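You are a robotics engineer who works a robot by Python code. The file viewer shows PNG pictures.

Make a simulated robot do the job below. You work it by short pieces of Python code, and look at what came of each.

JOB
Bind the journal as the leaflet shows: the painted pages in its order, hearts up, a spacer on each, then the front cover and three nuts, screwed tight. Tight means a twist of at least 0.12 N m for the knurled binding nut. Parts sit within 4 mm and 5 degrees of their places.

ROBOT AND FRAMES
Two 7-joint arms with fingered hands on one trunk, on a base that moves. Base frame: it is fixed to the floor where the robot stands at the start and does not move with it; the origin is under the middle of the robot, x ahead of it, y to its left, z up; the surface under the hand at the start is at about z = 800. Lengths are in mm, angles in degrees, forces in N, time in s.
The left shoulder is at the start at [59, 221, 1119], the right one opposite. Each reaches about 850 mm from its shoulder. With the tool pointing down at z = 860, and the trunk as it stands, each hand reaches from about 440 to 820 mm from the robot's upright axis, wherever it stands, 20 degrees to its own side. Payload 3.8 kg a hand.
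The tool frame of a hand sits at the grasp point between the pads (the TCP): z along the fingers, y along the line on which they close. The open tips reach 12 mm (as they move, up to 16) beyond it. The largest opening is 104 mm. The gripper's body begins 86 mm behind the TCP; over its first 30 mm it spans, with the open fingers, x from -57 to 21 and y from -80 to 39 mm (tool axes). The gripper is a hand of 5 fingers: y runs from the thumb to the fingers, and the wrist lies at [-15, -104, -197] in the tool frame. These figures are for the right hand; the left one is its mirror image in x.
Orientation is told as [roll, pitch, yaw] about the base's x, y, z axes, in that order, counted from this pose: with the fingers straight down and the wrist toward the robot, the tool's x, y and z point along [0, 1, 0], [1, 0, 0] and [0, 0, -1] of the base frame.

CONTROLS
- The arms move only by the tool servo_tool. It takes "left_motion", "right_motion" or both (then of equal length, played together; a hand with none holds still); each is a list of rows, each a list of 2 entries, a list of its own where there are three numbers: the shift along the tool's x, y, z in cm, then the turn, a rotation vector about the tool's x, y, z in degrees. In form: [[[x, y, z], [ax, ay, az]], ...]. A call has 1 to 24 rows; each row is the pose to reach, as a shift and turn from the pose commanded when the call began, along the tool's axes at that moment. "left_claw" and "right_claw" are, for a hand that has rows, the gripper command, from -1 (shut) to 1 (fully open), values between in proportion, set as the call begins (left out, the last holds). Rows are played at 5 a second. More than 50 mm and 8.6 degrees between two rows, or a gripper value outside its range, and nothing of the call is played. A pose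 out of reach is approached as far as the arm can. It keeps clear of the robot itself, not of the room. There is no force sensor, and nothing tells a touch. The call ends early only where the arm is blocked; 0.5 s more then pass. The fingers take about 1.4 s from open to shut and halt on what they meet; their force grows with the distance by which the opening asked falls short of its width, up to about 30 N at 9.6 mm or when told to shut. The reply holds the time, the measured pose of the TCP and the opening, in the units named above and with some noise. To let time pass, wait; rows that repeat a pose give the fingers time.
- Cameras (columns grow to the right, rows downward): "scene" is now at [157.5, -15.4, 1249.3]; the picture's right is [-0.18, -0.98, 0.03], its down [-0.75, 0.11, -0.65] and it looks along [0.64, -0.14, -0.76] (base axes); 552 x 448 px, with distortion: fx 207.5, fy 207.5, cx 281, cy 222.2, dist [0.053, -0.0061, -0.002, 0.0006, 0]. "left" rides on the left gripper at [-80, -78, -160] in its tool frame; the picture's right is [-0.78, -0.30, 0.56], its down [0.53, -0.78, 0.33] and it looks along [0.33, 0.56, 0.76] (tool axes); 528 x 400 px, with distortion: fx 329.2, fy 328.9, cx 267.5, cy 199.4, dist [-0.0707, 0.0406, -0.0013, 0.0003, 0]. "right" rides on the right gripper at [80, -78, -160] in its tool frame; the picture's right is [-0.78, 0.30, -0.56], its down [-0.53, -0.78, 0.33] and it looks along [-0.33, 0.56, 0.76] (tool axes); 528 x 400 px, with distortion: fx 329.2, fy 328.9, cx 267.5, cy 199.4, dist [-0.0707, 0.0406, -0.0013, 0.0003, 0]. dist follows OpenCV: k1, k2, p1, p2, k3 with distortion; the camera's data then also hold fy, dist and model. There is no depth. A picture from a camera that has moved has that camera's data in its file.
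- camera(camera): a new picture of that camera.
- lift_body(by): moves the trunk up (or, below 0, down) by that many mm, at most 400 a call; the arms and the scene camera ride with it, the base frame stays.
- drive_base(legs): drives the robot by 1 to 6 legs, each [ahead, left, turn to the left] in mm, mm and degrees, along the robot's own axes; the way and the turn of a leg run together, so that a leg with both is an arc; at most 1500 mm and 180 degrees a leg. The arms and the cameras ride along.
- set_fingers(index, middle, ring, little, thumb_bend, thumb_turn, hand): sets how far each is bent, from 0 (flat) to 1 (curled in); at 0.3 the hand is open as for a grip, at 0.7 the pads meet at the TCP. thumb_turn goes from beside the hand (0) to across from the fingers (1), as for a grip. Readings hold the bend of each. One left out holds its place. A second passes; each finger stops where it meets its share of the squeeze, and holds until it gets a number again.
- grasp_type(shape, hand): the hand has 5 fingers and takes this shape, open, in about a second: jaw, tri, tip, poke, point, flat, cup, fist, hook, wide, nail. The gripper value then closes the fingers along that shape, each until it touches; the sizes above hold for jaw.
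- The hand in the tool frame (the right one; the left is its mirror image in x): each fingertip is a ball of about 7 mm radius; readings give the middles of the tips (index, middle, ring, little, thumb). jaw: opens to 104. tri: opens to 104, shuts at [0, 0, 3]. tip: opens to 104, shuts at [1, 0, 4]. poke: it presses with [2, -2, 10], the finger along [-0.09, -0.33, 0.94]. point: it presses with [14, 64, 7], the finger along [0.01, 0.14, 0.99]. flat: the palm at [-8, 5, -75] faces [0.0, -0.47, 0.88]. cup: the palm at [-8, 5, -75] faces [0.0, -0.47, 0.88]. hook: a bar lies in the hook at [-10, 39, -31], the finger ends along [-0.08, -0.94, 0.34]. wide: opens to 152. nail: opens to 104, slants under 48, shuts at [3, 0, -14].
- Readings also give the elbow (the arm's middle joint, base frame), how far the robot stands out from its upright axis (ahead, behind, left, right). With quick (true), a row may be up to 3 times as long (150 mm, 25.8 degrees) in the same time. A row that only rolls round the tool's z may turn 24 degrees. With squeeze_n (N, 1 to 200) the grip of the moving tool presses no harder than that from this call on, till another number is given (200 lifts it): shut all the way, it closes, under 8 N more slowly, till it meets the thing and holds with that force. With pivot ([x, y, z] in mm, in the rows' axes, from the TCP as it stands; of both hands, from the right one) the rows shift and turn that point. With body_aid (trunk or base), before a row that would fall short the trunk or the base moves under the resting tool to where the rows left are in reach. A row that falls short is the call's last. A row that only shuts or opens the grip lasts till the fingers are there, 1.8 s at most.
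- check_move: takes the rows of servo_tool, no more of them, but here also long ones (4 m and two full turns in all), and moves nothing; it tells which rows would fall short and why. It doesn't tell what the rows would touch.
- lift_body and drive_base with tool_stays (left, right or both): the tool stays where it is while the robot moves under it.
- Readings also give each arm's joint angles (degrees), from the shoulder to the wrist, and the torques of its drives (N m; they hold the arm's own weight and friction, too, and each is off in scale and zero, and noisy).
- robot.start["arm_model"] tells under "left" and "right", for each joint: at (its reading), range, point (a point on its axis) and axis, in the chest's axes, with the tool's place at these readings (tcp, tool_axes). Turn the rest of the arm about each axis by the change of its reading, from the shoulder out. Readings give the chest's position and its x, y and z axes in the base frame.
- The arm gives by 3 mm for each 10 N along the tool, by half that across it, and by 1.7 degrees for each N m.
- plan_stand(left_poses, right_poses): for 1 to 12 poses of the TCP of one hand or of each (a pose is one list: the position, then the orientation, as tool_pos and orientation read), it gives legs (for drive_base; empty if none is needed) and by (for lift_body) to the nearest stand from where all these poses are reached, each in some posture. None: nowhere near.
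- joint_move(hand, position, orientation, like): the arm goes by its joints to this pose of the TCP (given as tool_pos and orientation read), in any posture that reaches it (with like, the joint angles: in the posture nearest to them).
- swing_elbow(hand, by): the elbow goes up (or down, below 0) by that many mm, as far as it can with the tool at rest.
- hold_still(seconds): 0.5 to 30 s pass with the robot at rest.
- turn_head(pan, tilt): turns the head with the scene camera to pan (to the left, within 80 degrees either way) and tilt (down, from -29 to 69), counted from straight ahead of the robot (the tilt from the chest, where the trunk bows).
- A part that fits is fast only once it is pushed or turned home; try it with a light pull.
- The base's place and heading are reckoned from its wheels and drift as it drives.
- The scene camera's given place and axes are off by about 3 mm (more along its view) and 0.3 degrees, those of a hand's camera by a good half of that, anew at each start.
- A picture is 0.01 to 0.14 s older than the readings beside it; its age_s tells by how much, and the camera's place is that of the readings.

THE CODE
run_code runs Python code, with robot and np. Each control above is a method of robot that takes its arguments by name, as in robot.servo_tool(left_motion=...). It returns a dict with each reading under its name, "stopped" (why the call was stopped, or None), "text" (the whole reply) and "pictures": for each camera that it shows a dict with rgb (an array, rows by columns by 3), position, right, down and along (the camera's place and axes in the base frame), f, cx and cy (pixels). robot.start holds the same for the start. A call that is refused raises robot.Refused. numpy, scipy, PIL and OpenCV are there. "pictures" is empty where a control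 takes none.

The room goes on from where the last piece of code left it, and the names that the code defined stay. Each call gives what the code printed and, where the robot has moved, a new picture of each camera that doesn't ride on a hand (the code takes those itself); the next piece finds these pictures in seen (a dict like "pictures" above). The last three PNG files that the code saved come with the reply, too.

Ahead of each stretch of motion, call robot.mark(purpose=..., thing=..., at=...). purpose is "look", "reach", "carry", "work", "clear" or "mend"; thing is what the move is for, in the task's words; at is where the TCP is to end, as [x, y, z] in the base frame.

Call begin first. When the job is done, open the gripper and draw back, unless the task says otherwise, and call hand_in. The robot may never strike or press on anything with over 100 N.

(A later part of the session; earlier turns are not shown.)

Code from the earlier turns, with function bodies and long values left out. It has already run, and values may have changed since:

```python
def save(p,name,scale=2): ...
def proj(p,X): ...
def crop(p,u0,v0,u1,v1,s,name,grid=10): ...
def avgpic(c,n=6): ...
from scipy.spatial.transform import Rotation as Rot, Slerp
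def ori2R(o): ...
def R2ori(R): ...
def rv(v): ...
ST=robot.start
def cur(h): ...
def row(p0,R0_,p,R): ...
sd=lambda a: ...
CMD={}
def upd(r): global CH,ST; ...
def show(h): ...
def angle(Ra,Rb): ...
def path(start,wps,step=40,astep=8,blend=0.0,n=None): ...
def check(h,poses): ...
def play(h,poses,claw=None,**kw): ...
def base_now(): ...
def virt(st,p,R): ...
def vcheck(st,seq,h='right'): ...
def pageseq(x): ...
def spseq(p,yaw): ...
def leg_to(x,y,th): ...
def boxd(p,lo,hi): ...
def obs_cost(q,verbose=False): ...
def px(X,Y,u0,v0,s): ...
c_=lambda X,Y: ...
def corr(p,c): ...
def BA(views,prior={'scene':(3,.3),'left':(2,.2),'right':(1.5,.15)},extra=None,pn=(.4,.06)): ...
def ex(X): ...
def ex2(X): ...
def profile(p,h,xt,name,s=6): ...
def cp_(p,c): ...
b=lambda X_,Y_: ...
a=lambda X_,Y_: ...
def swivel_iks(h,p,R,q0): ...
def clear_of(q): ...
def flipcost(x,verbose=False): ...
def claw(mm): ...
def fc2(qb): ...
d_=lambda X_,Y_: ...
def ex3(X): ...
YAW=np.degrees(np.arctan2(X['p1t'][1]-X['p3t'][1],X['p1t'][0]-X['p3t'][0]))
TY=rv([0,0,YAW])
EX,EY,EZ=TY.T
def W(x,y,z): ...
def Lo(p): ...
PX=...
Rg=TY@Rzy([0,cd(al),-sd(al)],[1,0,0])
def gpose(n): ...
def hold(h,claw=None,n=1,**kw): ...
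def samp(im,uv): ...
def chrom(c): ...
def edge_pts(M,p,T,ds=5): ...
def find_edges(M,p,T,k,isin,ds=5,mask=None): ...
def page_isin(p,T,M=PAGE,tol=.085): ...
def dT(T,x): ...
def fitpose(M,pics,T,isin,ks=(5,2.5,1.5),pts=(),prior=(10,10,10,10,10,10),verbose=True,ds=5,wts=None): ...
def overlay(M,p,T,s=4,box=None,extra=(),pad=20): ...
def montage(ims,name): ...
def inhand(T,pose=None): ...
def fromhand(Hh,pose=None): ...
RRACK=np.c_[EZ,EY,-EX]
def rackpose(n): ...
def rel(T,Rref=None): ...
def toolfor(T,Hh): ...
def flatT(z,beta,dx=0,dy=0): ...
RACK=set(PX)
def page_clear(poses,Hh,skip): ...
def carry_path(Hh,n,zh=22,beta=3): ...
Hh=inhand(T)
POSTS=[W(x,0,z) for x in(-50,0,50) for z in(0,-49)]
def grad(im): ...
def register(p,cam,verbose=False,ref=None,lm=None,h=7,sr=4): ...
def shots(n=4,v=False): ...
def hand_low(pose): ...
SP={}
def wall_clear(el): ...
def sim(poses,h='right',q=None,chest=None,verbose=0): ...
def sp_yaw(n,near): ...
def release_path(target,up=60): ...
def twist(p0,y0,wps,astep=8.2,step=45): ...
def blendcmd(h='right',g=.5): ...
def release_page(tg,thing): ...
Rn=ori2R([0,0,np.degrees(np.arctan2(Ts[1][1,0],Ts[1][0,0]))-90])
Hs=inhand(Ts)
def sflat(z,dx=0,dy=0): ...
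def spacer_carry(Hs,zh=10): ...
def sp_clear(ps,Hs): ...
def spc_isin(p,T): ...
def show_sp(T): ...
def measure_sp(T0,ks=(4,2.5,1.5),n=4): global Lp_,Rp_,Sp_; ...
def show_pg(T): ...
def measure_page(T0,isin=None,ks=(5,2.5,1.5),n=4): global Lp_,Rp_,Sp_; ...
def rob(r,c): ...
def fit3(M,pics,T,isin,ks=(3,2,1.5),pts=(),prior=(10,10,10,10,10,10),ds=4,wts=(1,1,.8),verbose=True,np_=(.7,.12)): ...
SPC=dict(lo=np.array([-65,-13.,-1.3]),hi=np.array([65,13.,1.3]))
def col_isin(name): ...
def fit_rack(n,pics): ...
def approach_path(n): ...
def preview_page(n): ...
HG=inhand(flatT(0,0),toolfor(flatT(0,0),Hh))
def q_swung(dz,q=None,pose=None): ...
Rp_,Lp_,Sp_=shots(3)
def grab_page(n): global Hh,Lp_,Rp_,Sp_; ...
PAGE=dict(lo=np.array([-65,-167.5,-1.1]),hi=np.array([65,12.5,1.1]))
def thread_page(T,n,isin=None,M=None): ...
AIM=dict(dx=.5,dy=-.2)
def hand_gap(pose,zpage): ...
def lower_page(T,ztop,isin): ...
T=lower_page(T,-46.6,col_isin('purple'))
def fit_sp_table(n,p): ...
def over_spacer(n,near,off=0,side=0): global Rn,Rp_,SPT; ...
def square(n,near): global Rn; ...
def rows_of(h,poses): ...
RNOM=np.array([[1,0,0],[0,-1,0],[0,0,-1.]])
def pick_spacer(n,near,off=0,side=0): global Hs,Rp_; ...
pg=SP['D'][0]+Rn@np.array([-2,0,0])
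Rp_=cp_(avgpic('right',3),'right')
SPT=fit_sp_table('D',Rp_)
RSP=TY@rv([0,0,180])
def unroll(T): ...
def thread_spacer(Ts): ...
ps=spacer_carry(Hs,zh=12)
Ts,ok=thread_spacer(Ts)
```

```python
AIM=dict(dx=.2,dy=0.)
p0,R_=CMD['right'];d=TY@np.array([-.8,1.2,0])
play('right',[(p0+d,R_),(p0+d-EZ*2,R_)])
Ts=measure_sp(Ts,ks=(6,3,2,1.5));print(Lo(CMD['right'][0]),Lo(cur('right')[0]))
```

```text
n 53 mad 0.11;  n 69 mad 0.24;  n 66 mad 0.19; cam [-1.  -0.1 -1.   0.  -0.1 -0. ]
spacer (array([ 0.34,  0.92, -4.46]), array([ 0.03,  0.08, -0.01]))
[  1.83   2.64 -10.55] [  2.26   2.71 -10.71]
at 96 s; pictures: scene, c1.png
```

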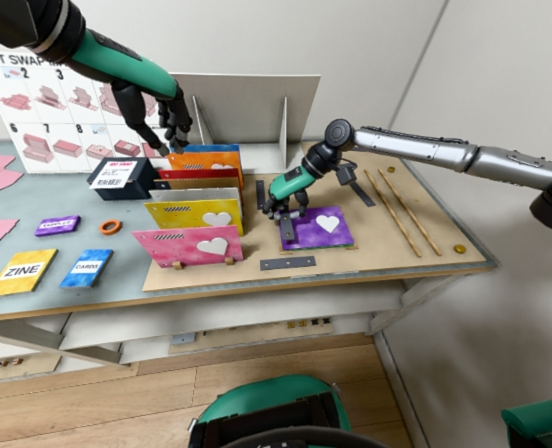

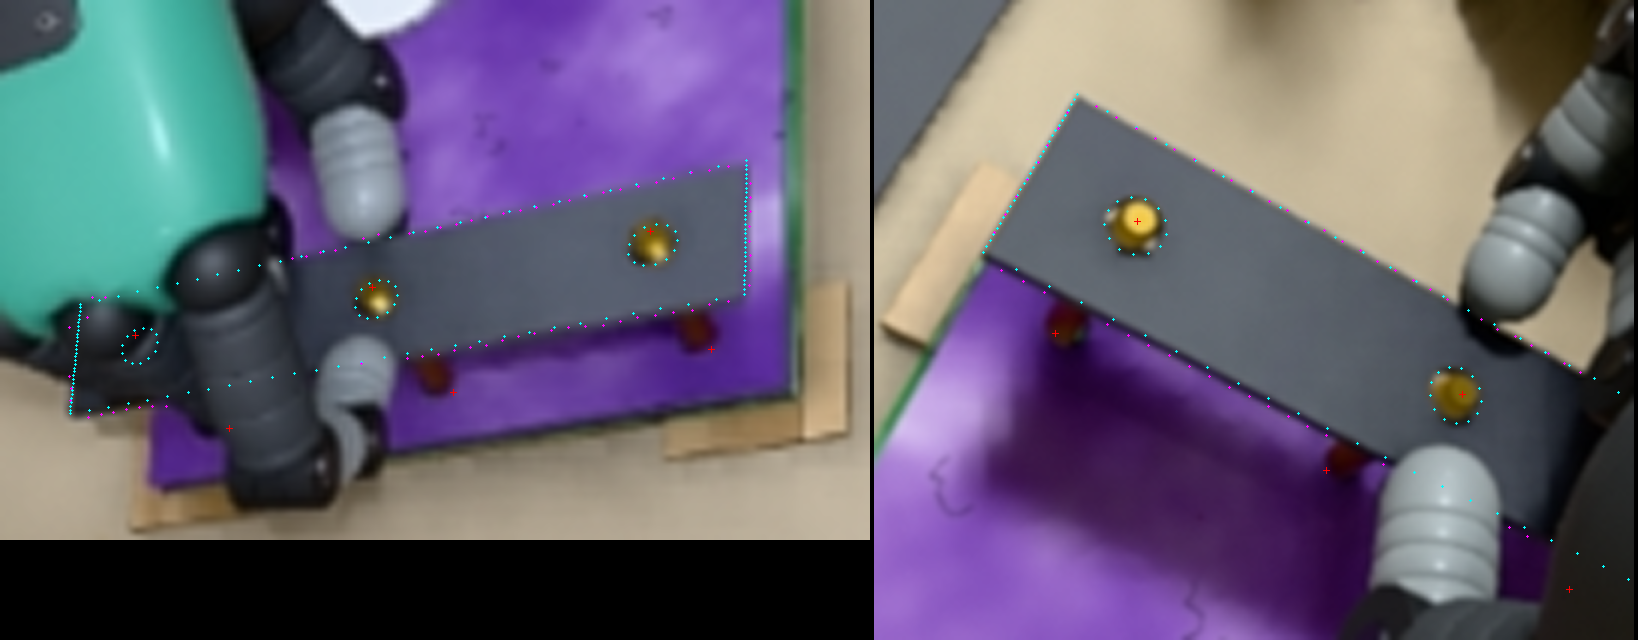

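```python
def seat_spacer(Ts,zseat,zlim=-35):
    global Rp_,Lp_,Sp_
    l,a_=rel(Ts,RSP);ze=max(zseat+3,zlim);p0,R_=CMD['right'];d=TY@np.array([AIM['dx']-l[0],AIM['dy']-l[1],0])*.7
    n=max(1,int(np.ceil((l[2]-ze)/9)));play('right',[(p0+d+EZ*(ze-l[2])*(f**.85),R_) for f in np.linspace(0,1,n+1)[1:]]);print('cmd/meas',Lo(CMD['right'][0]),Lo(cur('right')[0]))
    p1=CMD['right'][0];up=30-Lo(p1)[2]
    robot.mark(purpose='clear',thing='the spacer',at=(p1+EZ*up).tolist())
    play('right',[(p1,R_)]*3+[(p1+EZ*up*k,R_) for k in(.15,.45,.75,1)],claw=claw(36),squeeze_n=200);show('right');blendcmd()
    Rp_,Lp_,Sp_=shots(4)
    T=fit3(SPC,[Rp_,Lp_,Sp_],sflat(zseat),spc_isin,ks=(4,2.5,1.5),prior=(5,5,5,1,5,5),ds=3);print('seated',rel(T,RSP))
    montage([overlay(SPC,Lp_,T,6,box=(335,60,480,150),extra=POSTS),overlay(SPC,Rp_,T,3,box=(90,170,330,380),extra=POSTS)],'c1.png');return T
Ts=seat_spacer(Ts,-43)
c=fit_rack('blue',[Rp_,Lp_,Sp_])
HG=Hc_=inhand(T,toolfor(T,HG))
ps=preview_page('blue')
for dz in(-50,-80,-110): print(dz);sim(ps,q=q_swung(dz))
```

```text
cmd/meas [  1.73   1.99 -41.09] [  0.52   3.18 -38.61]
right t 100.2 pos [467.7, -50.8, 894.4] ori [6.4, -0.6, 85.3] open 35.9 q [95.4, 48.9, -88.9, 95.5, 117.3, -63.7, -45.2] elbow [245.8, -374.9, 1104.5]
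  n 59 mad 0.22;  n 67 mad 0.27;  n 65 mad 0.29; cam [ 0.4 -0.4  0.8  0.1  0.1  0. ]
seated (array([  0.07,   0.9 , -39.22]), array([-2.5 , -0.33,  0.11]))
  n 35 mad 0.09;  n 12 mad 0.21;  n 40 mad 0.19; cam [-0.  -0.1 -0.2  0.   0.  -0. ]
blue grip point [208.19 122.8   56.9 ] [-0.09  0.52 -0.01]
15 17 [ 21.9  19.8 189.9] every row is in reach
sim: wall 103 err 0.0 min|j6| 9.0 margin [ 73.  54.  45.  52.  25.  53. 129.] end [  97.   31. -102.   71.  139.   -9.   25.] [ 297. -302. 1099.]
sim: wall 68 err 0.0 min|j6| 9.0 margin [ 60.  54.  33.  52.  16.  23. 103.] end [ 102.   49. -114.   56.  148.  -92.   69.] [ 244. -377. 1113.]
-50
sim: wall 68 err 0.0 min|j6| 17.0 margin [80. 53. 64. 52. 34. 17. 96.] end [ 85.  51. -83.  56. 130. -98.  76.] [ 234. -381. 1070.]
-80
sim: wall 76 err 0.0 min|j6| 26.0 margin [92. 50. 83. 52. 45. 12. 93.] end [  76.   49.  -64.   56.  119. -103.   79.] [ 231. -376. 1044.]
-110
sim: wall 92 err 0.0 min|j6| 35.0 margin [101.  44. 100.  52.  57.   7.  90.] end [  68.   45.  -47.   56.  107. -108.   82.] [ 230. -365. 1018.]
at 100 s; pictures: scene, c1.png
```

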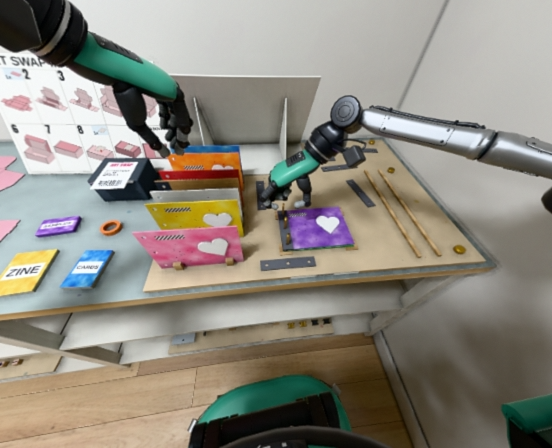

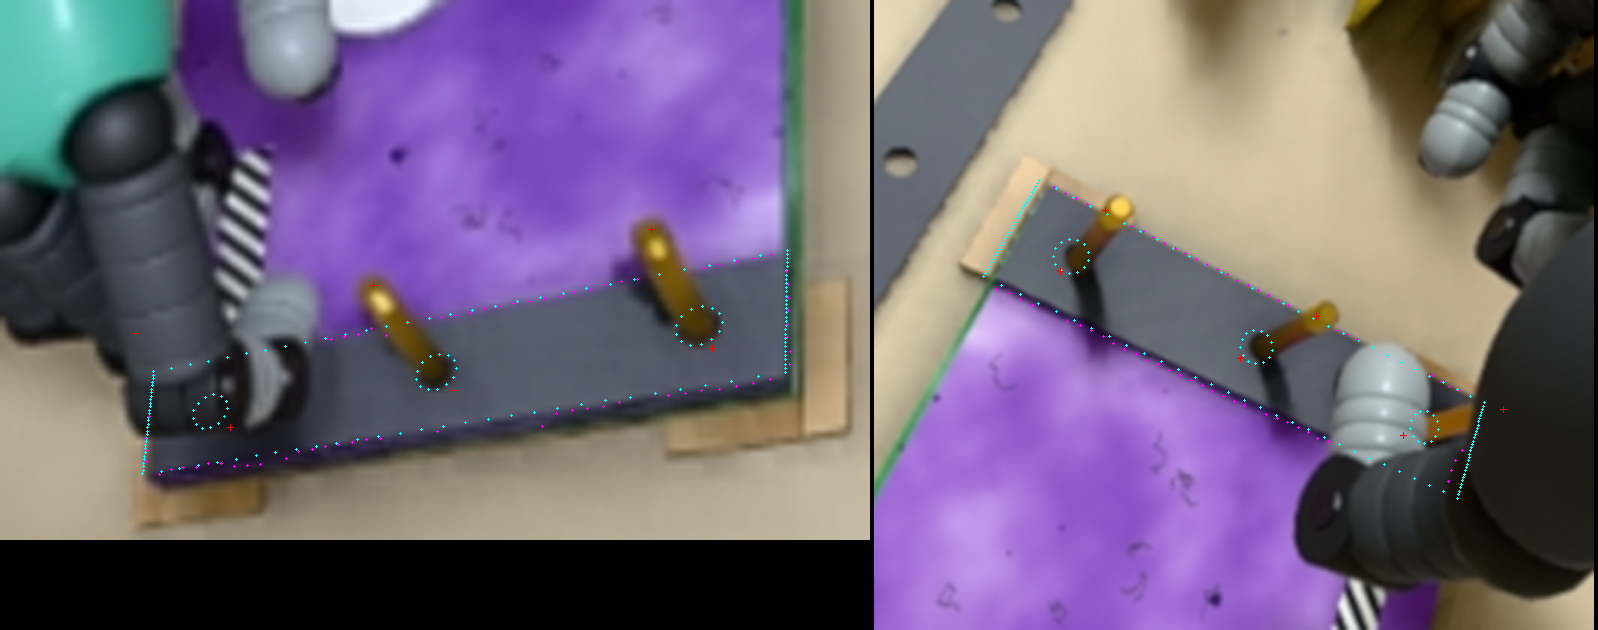

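```python
for z0 in(-45,-42,-39):
    T_=fit3(SPC,[Rp_,Lp_,Sp_],sflat(z0),spc_isin,ks=(6,4,2.5,1.5),prior=(2,2,5,.1,2,2),ds=3);print(z0,rel(T_,RSP))
crop(Lp_,345,85,480,150,10,'c1.png');crop(Sp_,270,195,365,260,12,'c2.png')
```

```text
n 60 mad 0.32;  n 70 mad 0.42;  n 65 mad 0.23; cam [ 0.3 -0.6  1.1  0.1  0.1  0. ]
-45 (array([ -0.57,   1.2 , -38.98]), array([-0.03, -0.07,  0.1 ]))
  n 57 mad 0.27;  n 69 mad 0.33;  n 64 mad 0.26; cam [ 0.2 -0.5  1.   0.1  0.   0. ]
-42 (array([  0.15,   1.01, -39.48]), array([-0.03, -0.22,  0.09]))
  n 57 mad 0.26;  n 67 mad 0.35;  n 64 mad 0.28; cam [-0.6 -0.8  0.8  0.1 -0.1  0. ]
-39 (array([  0.37,   0.89, -39.57]), array([-0.03, -0.26,  0.07]))
at 100 s; pictures: c1.png, c2.png
```

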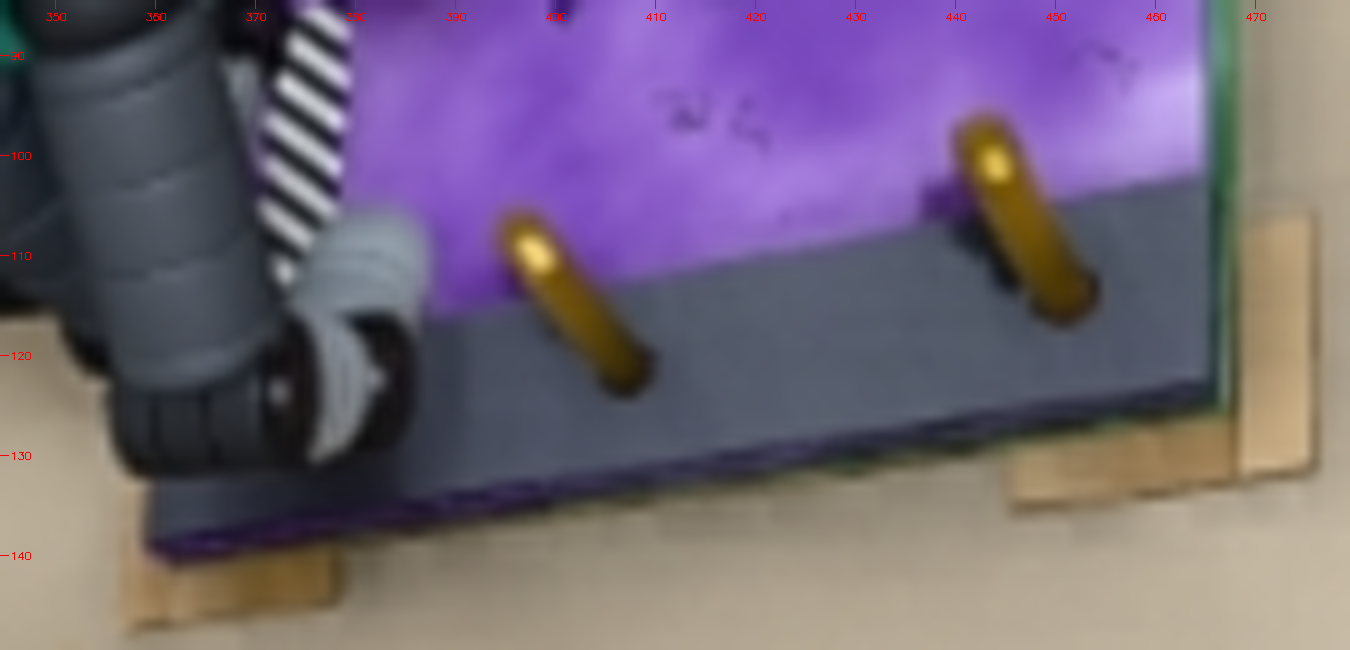

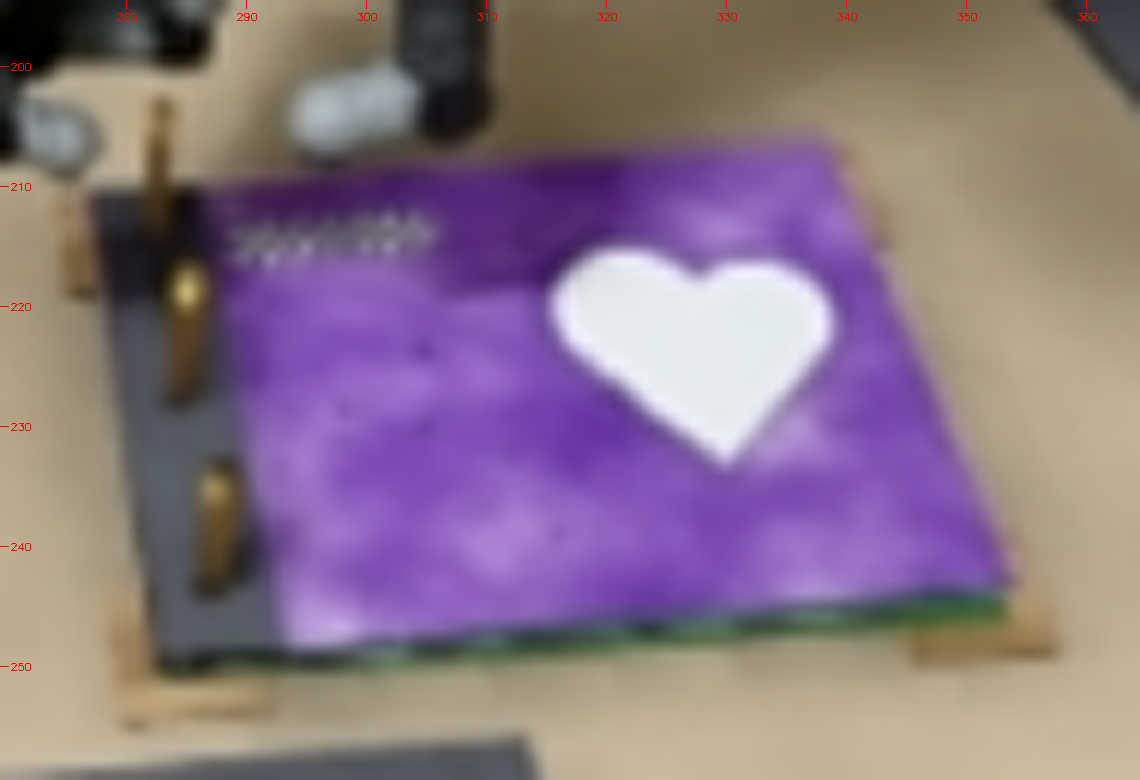

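```python
T_=fit3(PAGE,[Rp_,Lp_,Sp_],flatT(-44,0),col_isin('purple'),ks=(4,2.5,1.5),prior=(2,2,5,2,2,2));print(rel(T_))
crop(Rp_,130,210,280,340,9,'c1.png')
for z in(0,-38,-41,-44): print(z,proj(Rp_,[W(-50,0,z),W(0,0,z)]).round(1).tolist(),proj(Lp_,[W(-50,0,z),W(0,0,z)]).round(1).tolist())
```

```text
n 24 mad 0.06;  n 77 mad 0.1;  n 105 mad 0.18; cam [-0.7 -0.4 -0.2  0.  -0.1  0.1]
(array([  1.71,   2.53, -43.98]), array([-0.81,  0.54,  0.42]))
0 [[169.6, 239.0], [239.4, 274.2]] [[443.0, 97.7], [396.6, 107.0]]
-38 [[157.4, 255.3], [219.0, 285.3]] [[451.1, 113.3], [407.3, 120.8]]
-41 [[156.5, 256.4], [217.6, 286.1]] [[451.6, 114.5], [408.0, 121.8]]
-44 [[155.7, 257.5], [216.2, 286.9]] [[452.2, 115.6], [408.8, 122.8]]
at 100 s; pictures: c1.png
```

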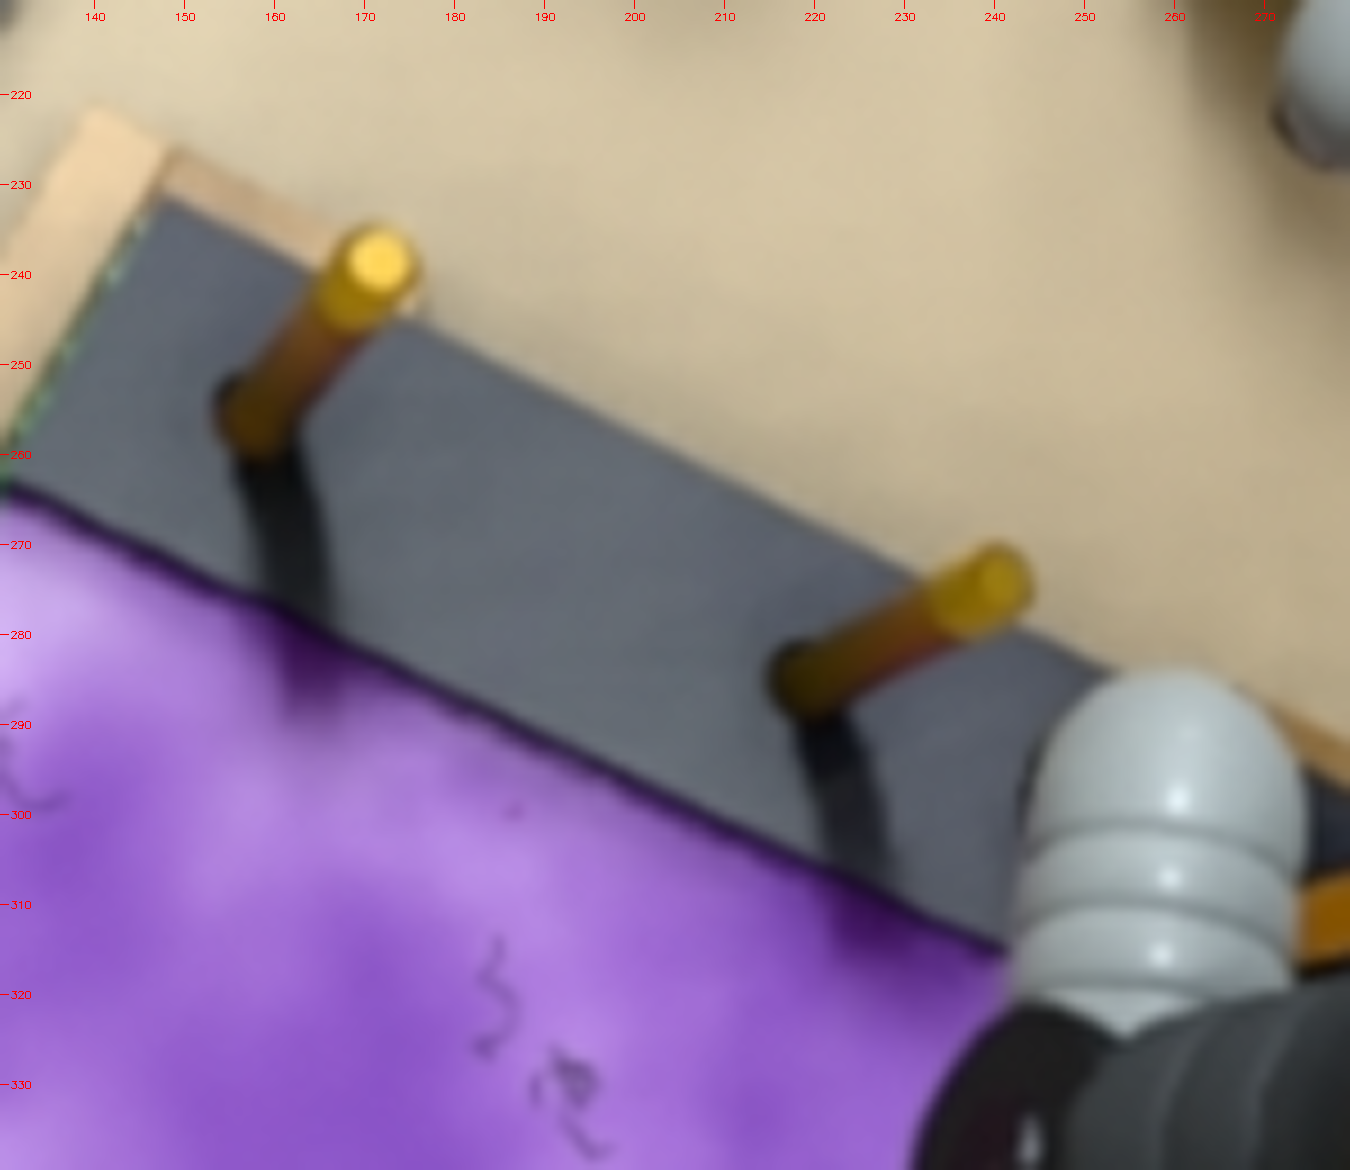

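```python
def to_page(n,swing=0):
    global Rp_,Lp_,Sp_
    robot.mark(purpose='reach',thing='the %s page'%n if n!='cover' else 'the front cover',at=gpose(n).tolist())
    if swing: upd(robot.swing_elbow(hand='right',by=swing));blendcmd()
    upd(robot.grasp_type(shape='tri',hand='right'))
    ps=approach_path(n);t=check('right',ps);sim(ps)
    if 'every' not in t: print(t);return
    play('right',ps,claw=claw(14));show('right');blendcmd()
    Rp_,Lp_,Sp_=shots(3);save(Rp_,'right.png')
    return fit_rack(n,[Rp_,Lp_,Sp_])
PX['blue']=208;PX['orange']=173
c=to_page('blue',-85)
Hr=inhand(fit3(PAGE,[Rp_],rackpose('blue'),col_isin('blue'),ks=(7,3,1.5),prior=(.5,1,4,.3,3,.2),np_=(.01,.001)));print('grip point in tool',Hr[0]+Hr[1]@np.array([45,-153,0.]))
montage([overlay(PAGE,Rp_,fromhand(Hr),4,box=(60,180,370,360))],'c2.png')
```

```text
sim: wall 122 err 0.0 min|j6| 30.0 margin [100.  54.  91.  52.  57.  38. 132.] end [ 68.  31. -56.  71.  92. -30.  40.] [ 265. -306.  995.]
right t 105.8 pos [682.4, 8.8, 943.6] ori [65.3, 0.0, -4.4] open 15.6 q [67.5, 30.7, -53.8, 71.0, 90.8, -31.0, 39.6] elbow [266.7, -302.3, 992.9]
  n 65 mad 0.17;  n 12 mad 0.31;  n 41 mad 0.11; cam [ 0.4  0.   0.1 -0.   0.1 -0.1]
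blue grip point [207.81 122.76  56.99] [-0.15 -0.25 -0.03]
  n 66 mad 0.19; cam [ 0.  0.  0. -0.  0. -0.]
grip point in tool [ 0.24 -2.54 50.51]
at 106 s; pictures: scene, right.png, c2.png
```

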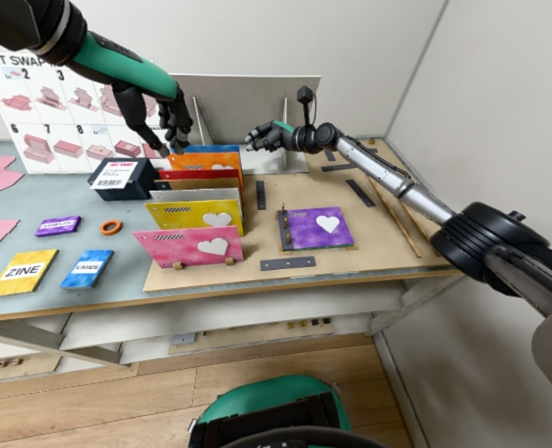

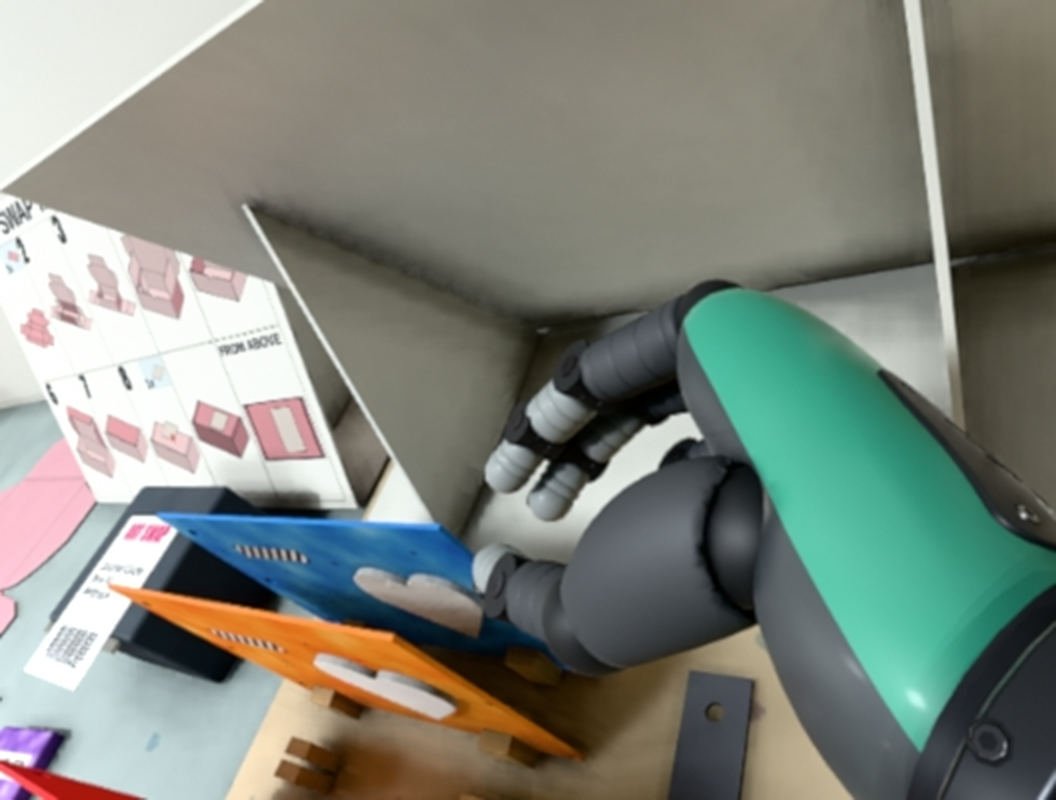

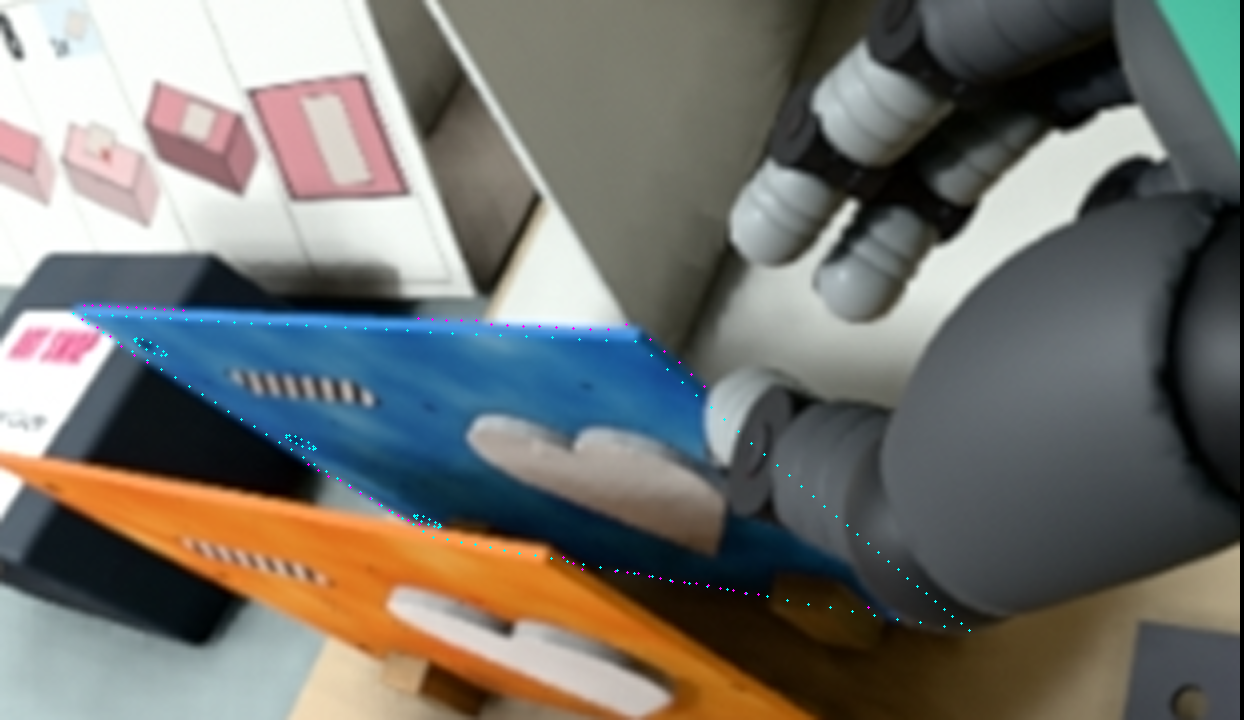

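```python
def grab_page(n,gp,isin=None):
    global Hh,Rp_,Lp_,Sp_
    g=CMD['right'][0]+Rg@(gp-np.array([0,-.6,3]));print('g',Lo(g),Lo(gpose(n)));assert np.linalg.norm(g-gpose(n))<7
    ps=path(CMD['right'],[(g,Rg)],step=16);play('right',ps);print(Lo(cur('right')[0]))
    play('right',[(g,Rg)],claw=-1,squeeze_n=200);print(ST['right_fingertips'])
    robot.mark(purpose='carry',thing='the %s page'%n if n!='cover' else 'the front cover',at=W(46,-155,0).tolist())
    play('right',[(g+EZ*k,Rg) for k in(15,33)]);show('right')
    Rp_,Lp_,Sp_=shots(3)
    T=fit3(PAGE,[Rp_],fromhand(HG),isin or col_isin(n),ks=(12,6,2.5,1.5),prior=(6,4,10,4,3,3),np_=(.01,.001));Hh=inhand(T)
    print('in hand vs HG',Hh[0]-HG[0],np.degrees(Rot.from_matrix(HG[1].T@Hh[1]).as_rotvec()),rel(T,RRACK))
    montage([overlay(PAGE,Rp_,T,4,box=(60,200,370,360))],'c2.png');return T
def grip_point(n,isin=None):
    Hr=inhand(fit3(PAGE,[Rp_],rackpose(n),isin or col_isin(n),ks=(7,3,1.5),prior=(.5,1,4,.3,3,.2),np_=(.01,.001)));gp=Hr[0]+Hr[1]@np.array([45,-153,0.]);print('grip point in tool',gp)
    montage([overlay(PAGE,Rp_,fromhand(Hr),4,box=(60,180,370,360))],'c2.png');return gp
T=grab_page('blue',grip_point('blue'))
def settle(Hh,k=.8):
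    """the page leans about 3.7 deg toward the thumb once it has settled"""
    v=Rot.from_matrix(Hh[1].T@HG[1]).as_rotvec();v[2]=0;R=Hh[1]@Rot.from_rotvec(k*v).as_matrix();c=np.array([45,-153,0.]);return (Hh[0]+Hh[1]@c-R@c,R)
Hh=settle(Hh);ps=carry_path(Hh,'blue',zh=15);print(page_clear(ps,Hh,'blue'),check('right',ps));sim(ps);
```

```text
n 66 mad 0.19; cam [ 0.  0.  0. -0.  0. -0.]
grip point in tool [ 0.24 -2.54 50.51]
g [207.48 121.6   57.84] [208.5 120.1  58.3]
[207.36 122.96  57.89]
[[11.7, 4.2, 3.0], [-9.3, 4.5, 4.3], [-25.6, -5.9, -64.3], [-37.5, -5.6, -69.6], [0.7, -6.6, 2.4]]
right t 110.1 pos [681.0, 52.3, 955.3] ori [65.0, -0.1, -4.5] open 0.2 q [70.0, 26.9, -56.4, 71.6, 82.0, -29.9, 49.6] elbow [274.2, -285.0, 998.8]
  n 102 mad 0.19; cam [ 0.  0. -0. -0.  0. -0.]
in hand vs HG [0.9  2.99 0.7 ] [-1.14  1.25  0.39] (array([200.13, 273.67,  42.61]), array([ 2.27, -0.54,  1.07]))
[ 14.9  17.7 191.1] every row is in reach
sim: wall 78 err 0.0 min|j6| 33.0 margin [94. 55. 87. 55. 48. 12. 92.] end [  73.   49.  -60.   57.  116. -103.   80.] [ 227. -376. 1034.]
at 110 s; pictures: scene, c2.png
```

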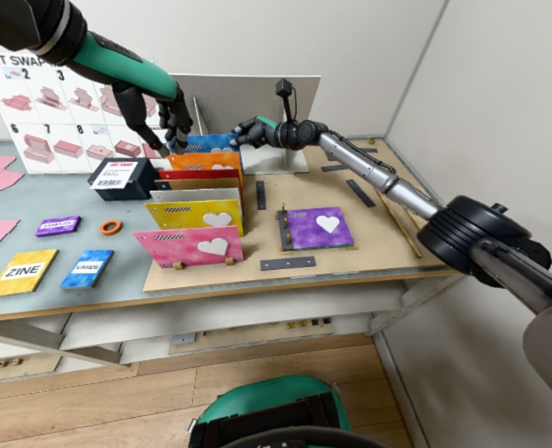

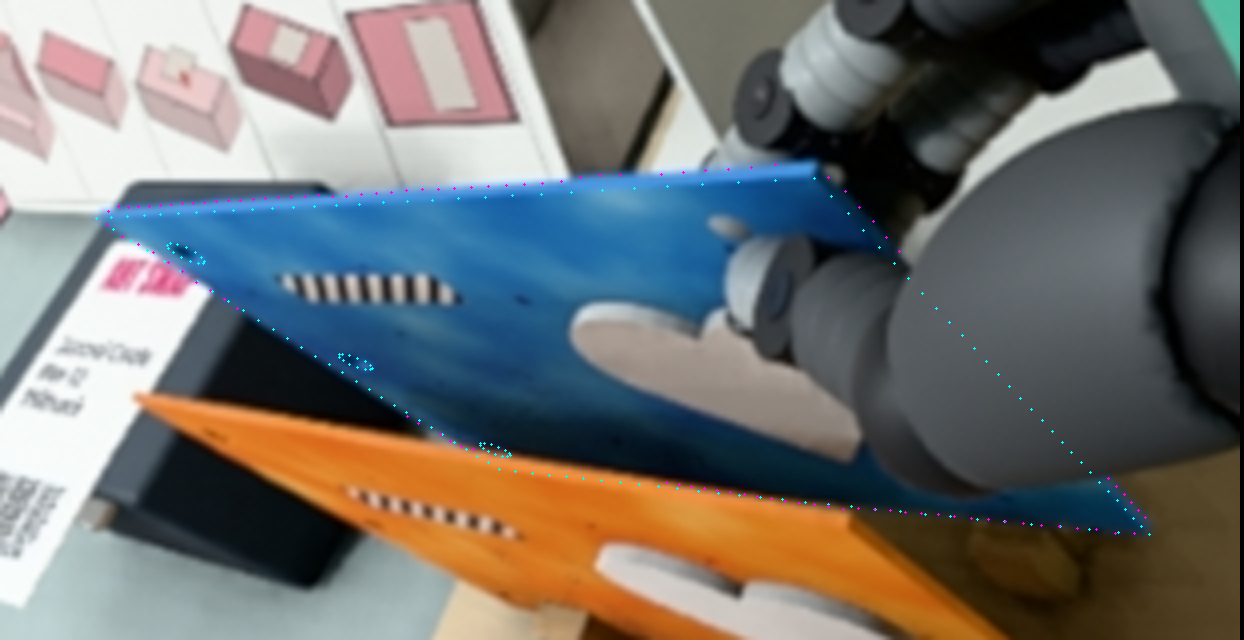

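```python
def thread_page(T,n,isin=None,meas=None):
    isin=isin or col_isin(n);meas=meas or (lambda T0,**k:measure_page(T0,isin,**k))
    l,a_=rel(T);Hc=inhand(T,CMD['right']);zs=[z for z in (l[2]-6,l[2]-13) if z>9]+[8,5]
    play('right',[toolfor(flatT(z,3,**AIM),Hc) for z in zs])
    T=meas(fromhand(Hc,CMD['right']));l,a_=rel(T)
    if max(abs(l[0]),abs(l[1]))>2.2 or abs(a_[2])>1 or l[2]<1.8: print('not threading');return T,False
    Hc=inhand(T,CMD['right']);play('right',[toolfor(flatT(z,3,**AIM),Hc) for z in (l[2]-1.5,0,-4)]);show('right')
    T=meas(fromhand(Hc,CMD['right']),ks=(8,4,2,1.5));l,a_=rel(T)
    for k in range(2):
        if l[2]<-1.2 and abs(a_[1])<1.3: return T,True
        if max(abs(l[0]),abs(l[1]))>3: break
        p0,R_=CMD['right'];d=TY@np.array([AIM['dx']-l[0],AIM['dy']-l[1],0])*.8;print('nudge',d)
        play('right',[(p0+d,R_),(p0+d-EZ*1,R_)]);T=meas(T,ks=(8,4,2,1.5));l,a_=rel(T)
    return T,l[2]<-1.2 and abs(a_[1])<1.3
play('right',ps);show('right');blendcmd()
T=measure_page(fromhand(Hh),col_isin('blue'),ks=(7,3.5,2,1.5))
T,ok=thread_page(T,'blue');print(ok)
```

```text
right t 113.9 pos [499.2, -208.7, 888.5] ori [-36.2, 83.3, -106.8] open 0.2 q [72.4, 49.0, -59.1, 57.7, 115.7, -103.1, 80.6] elbow [226.9, -377.5, 1032.0]
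  n 90 mad 0.11;  n 98 mad 0.13;  n 145 mad 0.13; cam [ 0.1 -1.1 -0.1  0.   0.1  0.1]
page (array([-4.43, -2.67, 11.92]), array([-6.16,  6.79,  1.21]))
  n 98 mad 0.15;  n 89 mad 0.08;  n 146 mad 0.11; cam [ 0.1  0.4 -0.4 -0.1  0.   0. ]
page (array([-1.3 , -0.64,  4.45]), array([-2.83,  0.23,  0.6 ]))
right t 115.7 pos [499.6, -208.3, 870.5] ori [35.4, 83.2, -36.8] open 0.2 q [67.0, 52.3, -56.4, 62.8, 116.8, -95.0, 75.5] elbow [207.4, -387.8, 1023.2]
  n 97 mad 0.15;  n 91 mad 0.13;  n 146 mad 0.13; cam [-0.1 -0.7 -0.   0.   0.   0.1]
page (array([-0.14,  0.12, -2.4 ]), array([-2.47, -1.7 ,  0.16]))
nudge [ 0.26 -0.12  0.  ]
  n 99 mad 0.14;  n 92 mad 0.13;  n 146 mad 0.12; cam [-0.  -0.8 -0.1  0.1 -0.   0.1]
page (array([ 0.26,  0.02, -2.67]), array([-2.35, -1.96,  0.14]))
nudge [-0.05 -0.01  0.  ]
  n 98 mad 0.16;  n 91 mad 0.13;  n 146 mad 0.13; cam [ 0.  -0.5 -0.2  0.  -0.   0.1]
page (array([-0.08,  0.21, -4.65]), array([-2.21, -2.05,  0.03]))
False
at 117 s; pictures: scene, c1.png
```

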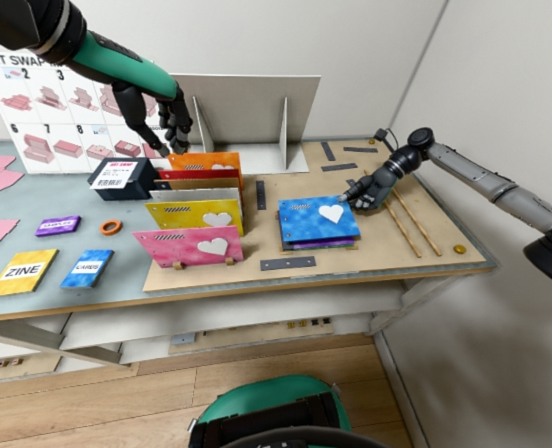

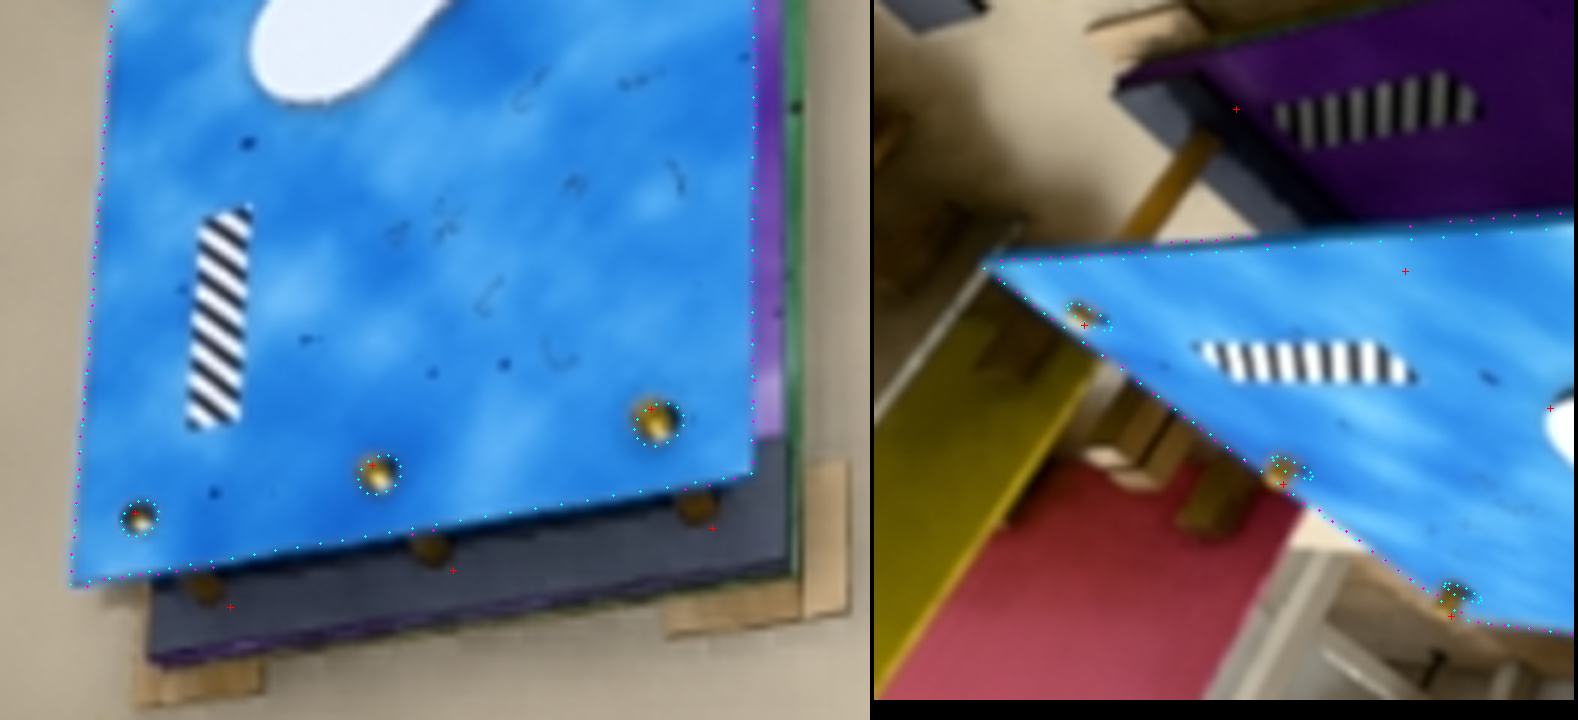

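```python
def threaded(T,R0=None):
    l,a_=rel(T,R0);return l[2]+50*abs(sd(a_[1]))<-.6
def thread_page(T,n,isin=None,meas=None):
    isin=isin or col_isin(n);meas=meas or (lambda T0,**k:measure_page(T0,isin,**k))
    l,a_=rel(T);Hc=inhand(T,CMD['right']);zs=[z for z in (l[2]-6,l[2]-13) if z>9]+[8,5]
    play('right',[toolfor(flatT(z,3,**AIM),Hc) for z in zs])
    T=meas(fromhand(Hc,CMD['right']));l,a_=rel(T)
    if max(abs(l[0]),abs(l[1]))>2.2 or abs(a_[2])>1 or l[2]<1.8: print('not threading');return T,False
    Hc=inhand(T,CMD['right']);play('right',[toolfor(flatT(z,3,**AIM),Hc) for z in (l[2]-1.5,0,-5)]);show('right')
    T=meas(fromhand(Hc,CMD['right']),ks=(8,4,2,1.5));l,a_=rel(T)
    if not threaded(T) and 0.7<np.hypot(l[0]-AIM['dx'],l[1]-AIM['dy'])<3:
        p0,R_=CMD['right'];d=TY@np.array([AIM['dx']-l[0],AIM['dy']-l[1],0])*.8;print('nudge',d)
        play('right',[(p0+d,R_),(p0+d-EZ*1,R_)]);T=meas(T,ks=(8,4,2,1.5))
    return T,threaded(T)
def lower_page(T,ztop,isin,meas=None):
    meas=meas or (lambda T0,**k:measure_page(T0,isin,**k))
    Hc=inhand(T,CMD['right']);l,a_=rel(T);ze=min(ztop+4.5,l[2])
    for b_ in np.arange(4,16,.5):
        if hand_gap(toolfor(flatT(ze,b_,**AIM),Hc),ztop-2.7)>8: break
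    n=max(2,int(np.ceil((l[2]-ze)/8)));fr=np.linspace(0,1,n+1)[1:]**.85
    ps=[toolfor(flatT(l[2]+(ze-l[2])*f,-a_[0]+(b_+a_[0])*f,**AIM),Hc) for f in fr];print('beta',b_,check('right',ps))
    play('right',ps);show('right');return meas(fromhand(Hc,CMD['right']),ks=(8,4,2,1.5))
T=lower_page(T,-40.3,col_isin('blue'))
print(Lo(SP['A'][0]),Lo(SP['B'][0]),Lo(SP['E'][0]))
y_=sp_yaw('A',0);Rn=ori2R([0,0,y_]);tg=(np.r_[(SP['A'][0]+Rn@[13,0,0])[:2],885],Rn)
ps=release_path(tg);ps2=ps+[(tg[0]-EZ*77,tg[1]),tg]+twist(tg[0],y_,[(W(0,0,10),YAW+90)])+[(W(0,0,-35),ori2R([0,0,YAW+90]))]
print(check('right',ps2));sim(ps2)
for p in ps[3::2]: print(Lo(p[0]).round(),round(hand_low(p)))
```

```text
beta 9.5 every row is in reach
right t 118.2 pos [500.4, -206.2, 856.3] ori [-4.0, 78.7, -75.9] open 0.2 q [70.5, 51.8, -61.6, 63.6, 112.9, -94.7, 79.7] elbow [211.5, -388.3, 1029.4]
  n 89 mad 0.14;  n 112 mad 0.11;  n 145 mad 0.13; cam [-0.6 -0.5 -0.2 -0.  -0.   0. ]
page (array([  0.58,   0.21, -34.5 ]), array([-9.41,  0.18,  0.11]))
[-96.13   4.66 -52.51] [147.48  56.24 -52.51] [ 132.53 -255.04  -52.51]
every row is in reach
sim: wall 53 err 0.0 min|j6| 54.0 margin [85. 69. 56.  4. 51. 16. 79.] end [ 80.  50. -79.  99. 103. -59. -46.] [ 231. -379. 1050.]
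[  60. -186.   -8.] -37
[  32. -153.   17.] -6
[   8. -121.   24.] 7
[-15. -90.  23.] 9
[-38. -60.  22.] 8
[-61. -29.  21.] 8
[-85.   2.  20.] 9
at 118 s; pictures: scene, c1.png
```

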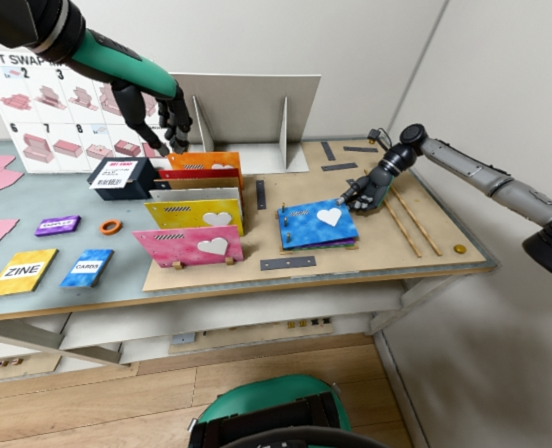

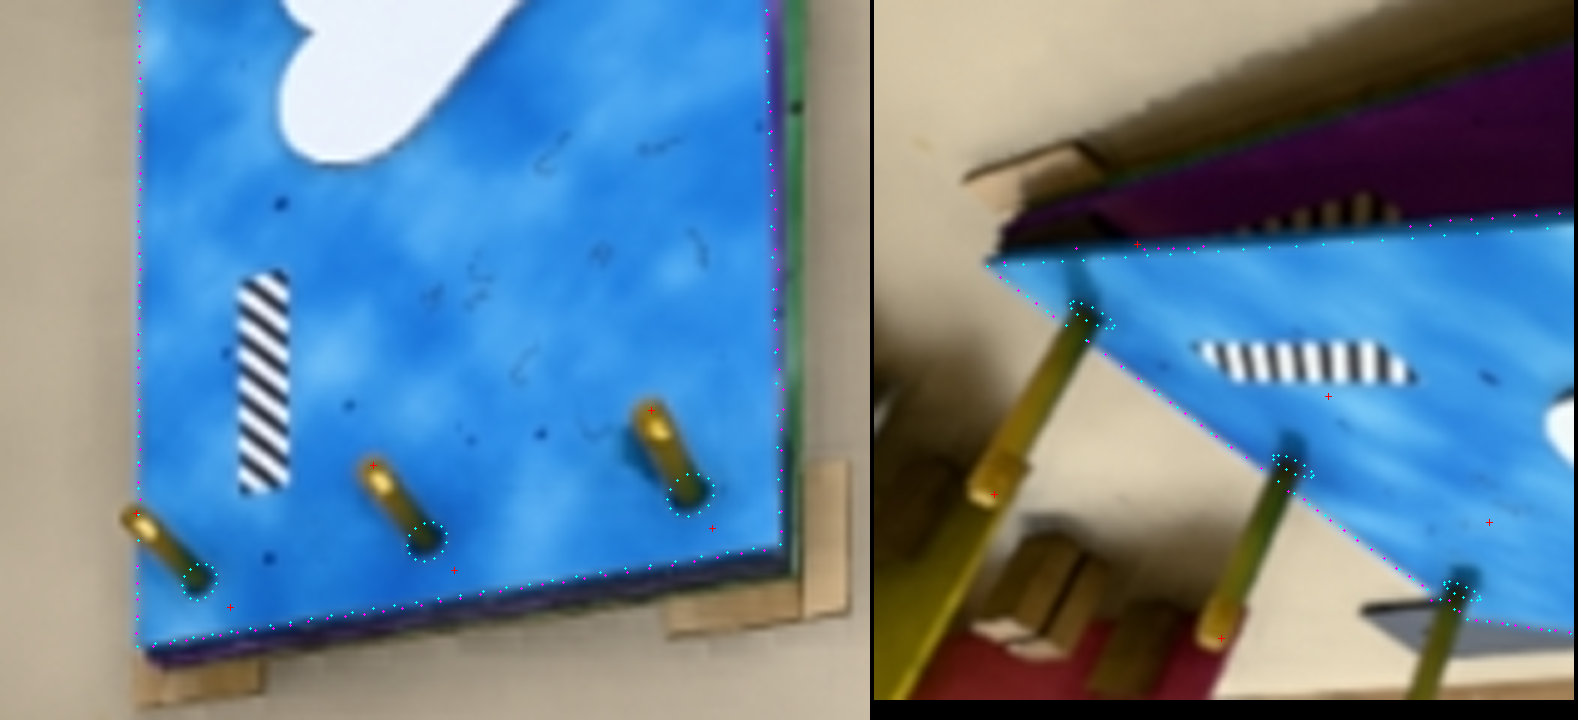

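```python
tg=(np.r_[(SP['A'][0]+Rn@[13,0,0])[:2],893],Rn)
release_page(tg,'the blue page');RACK.discard('blue')
over_spacer('A',0,off=16,side=-1)
```

```text
right t 122.6 pos [370.9, -29.7, 894.9] ori [0.1, -0.1, -4.6] open 10.4 q [82.9, 45.6, -80.4, 140.4, 42.8, -99.9, 91.1] elbow [249.4, -361.2, 1054.1]
  n 79 mad 0.13; cam [-0.  0.  0. -0. -0. -0.]
[371.26 -40.49 813.8 ]
right t 126.3 pos [371.3, -25.5, 815.1] ori [0.0, -0.1, -4.1] open 34.5 q [75.8, 45.4, -90.2, 136.2, 28.6, -92.5, 93.1] elbow [238.0, -359.3, 1023.9]
  n 49 mad 0.1; cam [-0.  0.  0. -0. -0. -0.]
in tool [-14.9    1.11   0.71] [2.1, 22.9, -13.4] [1.2, -23.8, -14.5]
at 126 s; pictures: scene, c2.png
```

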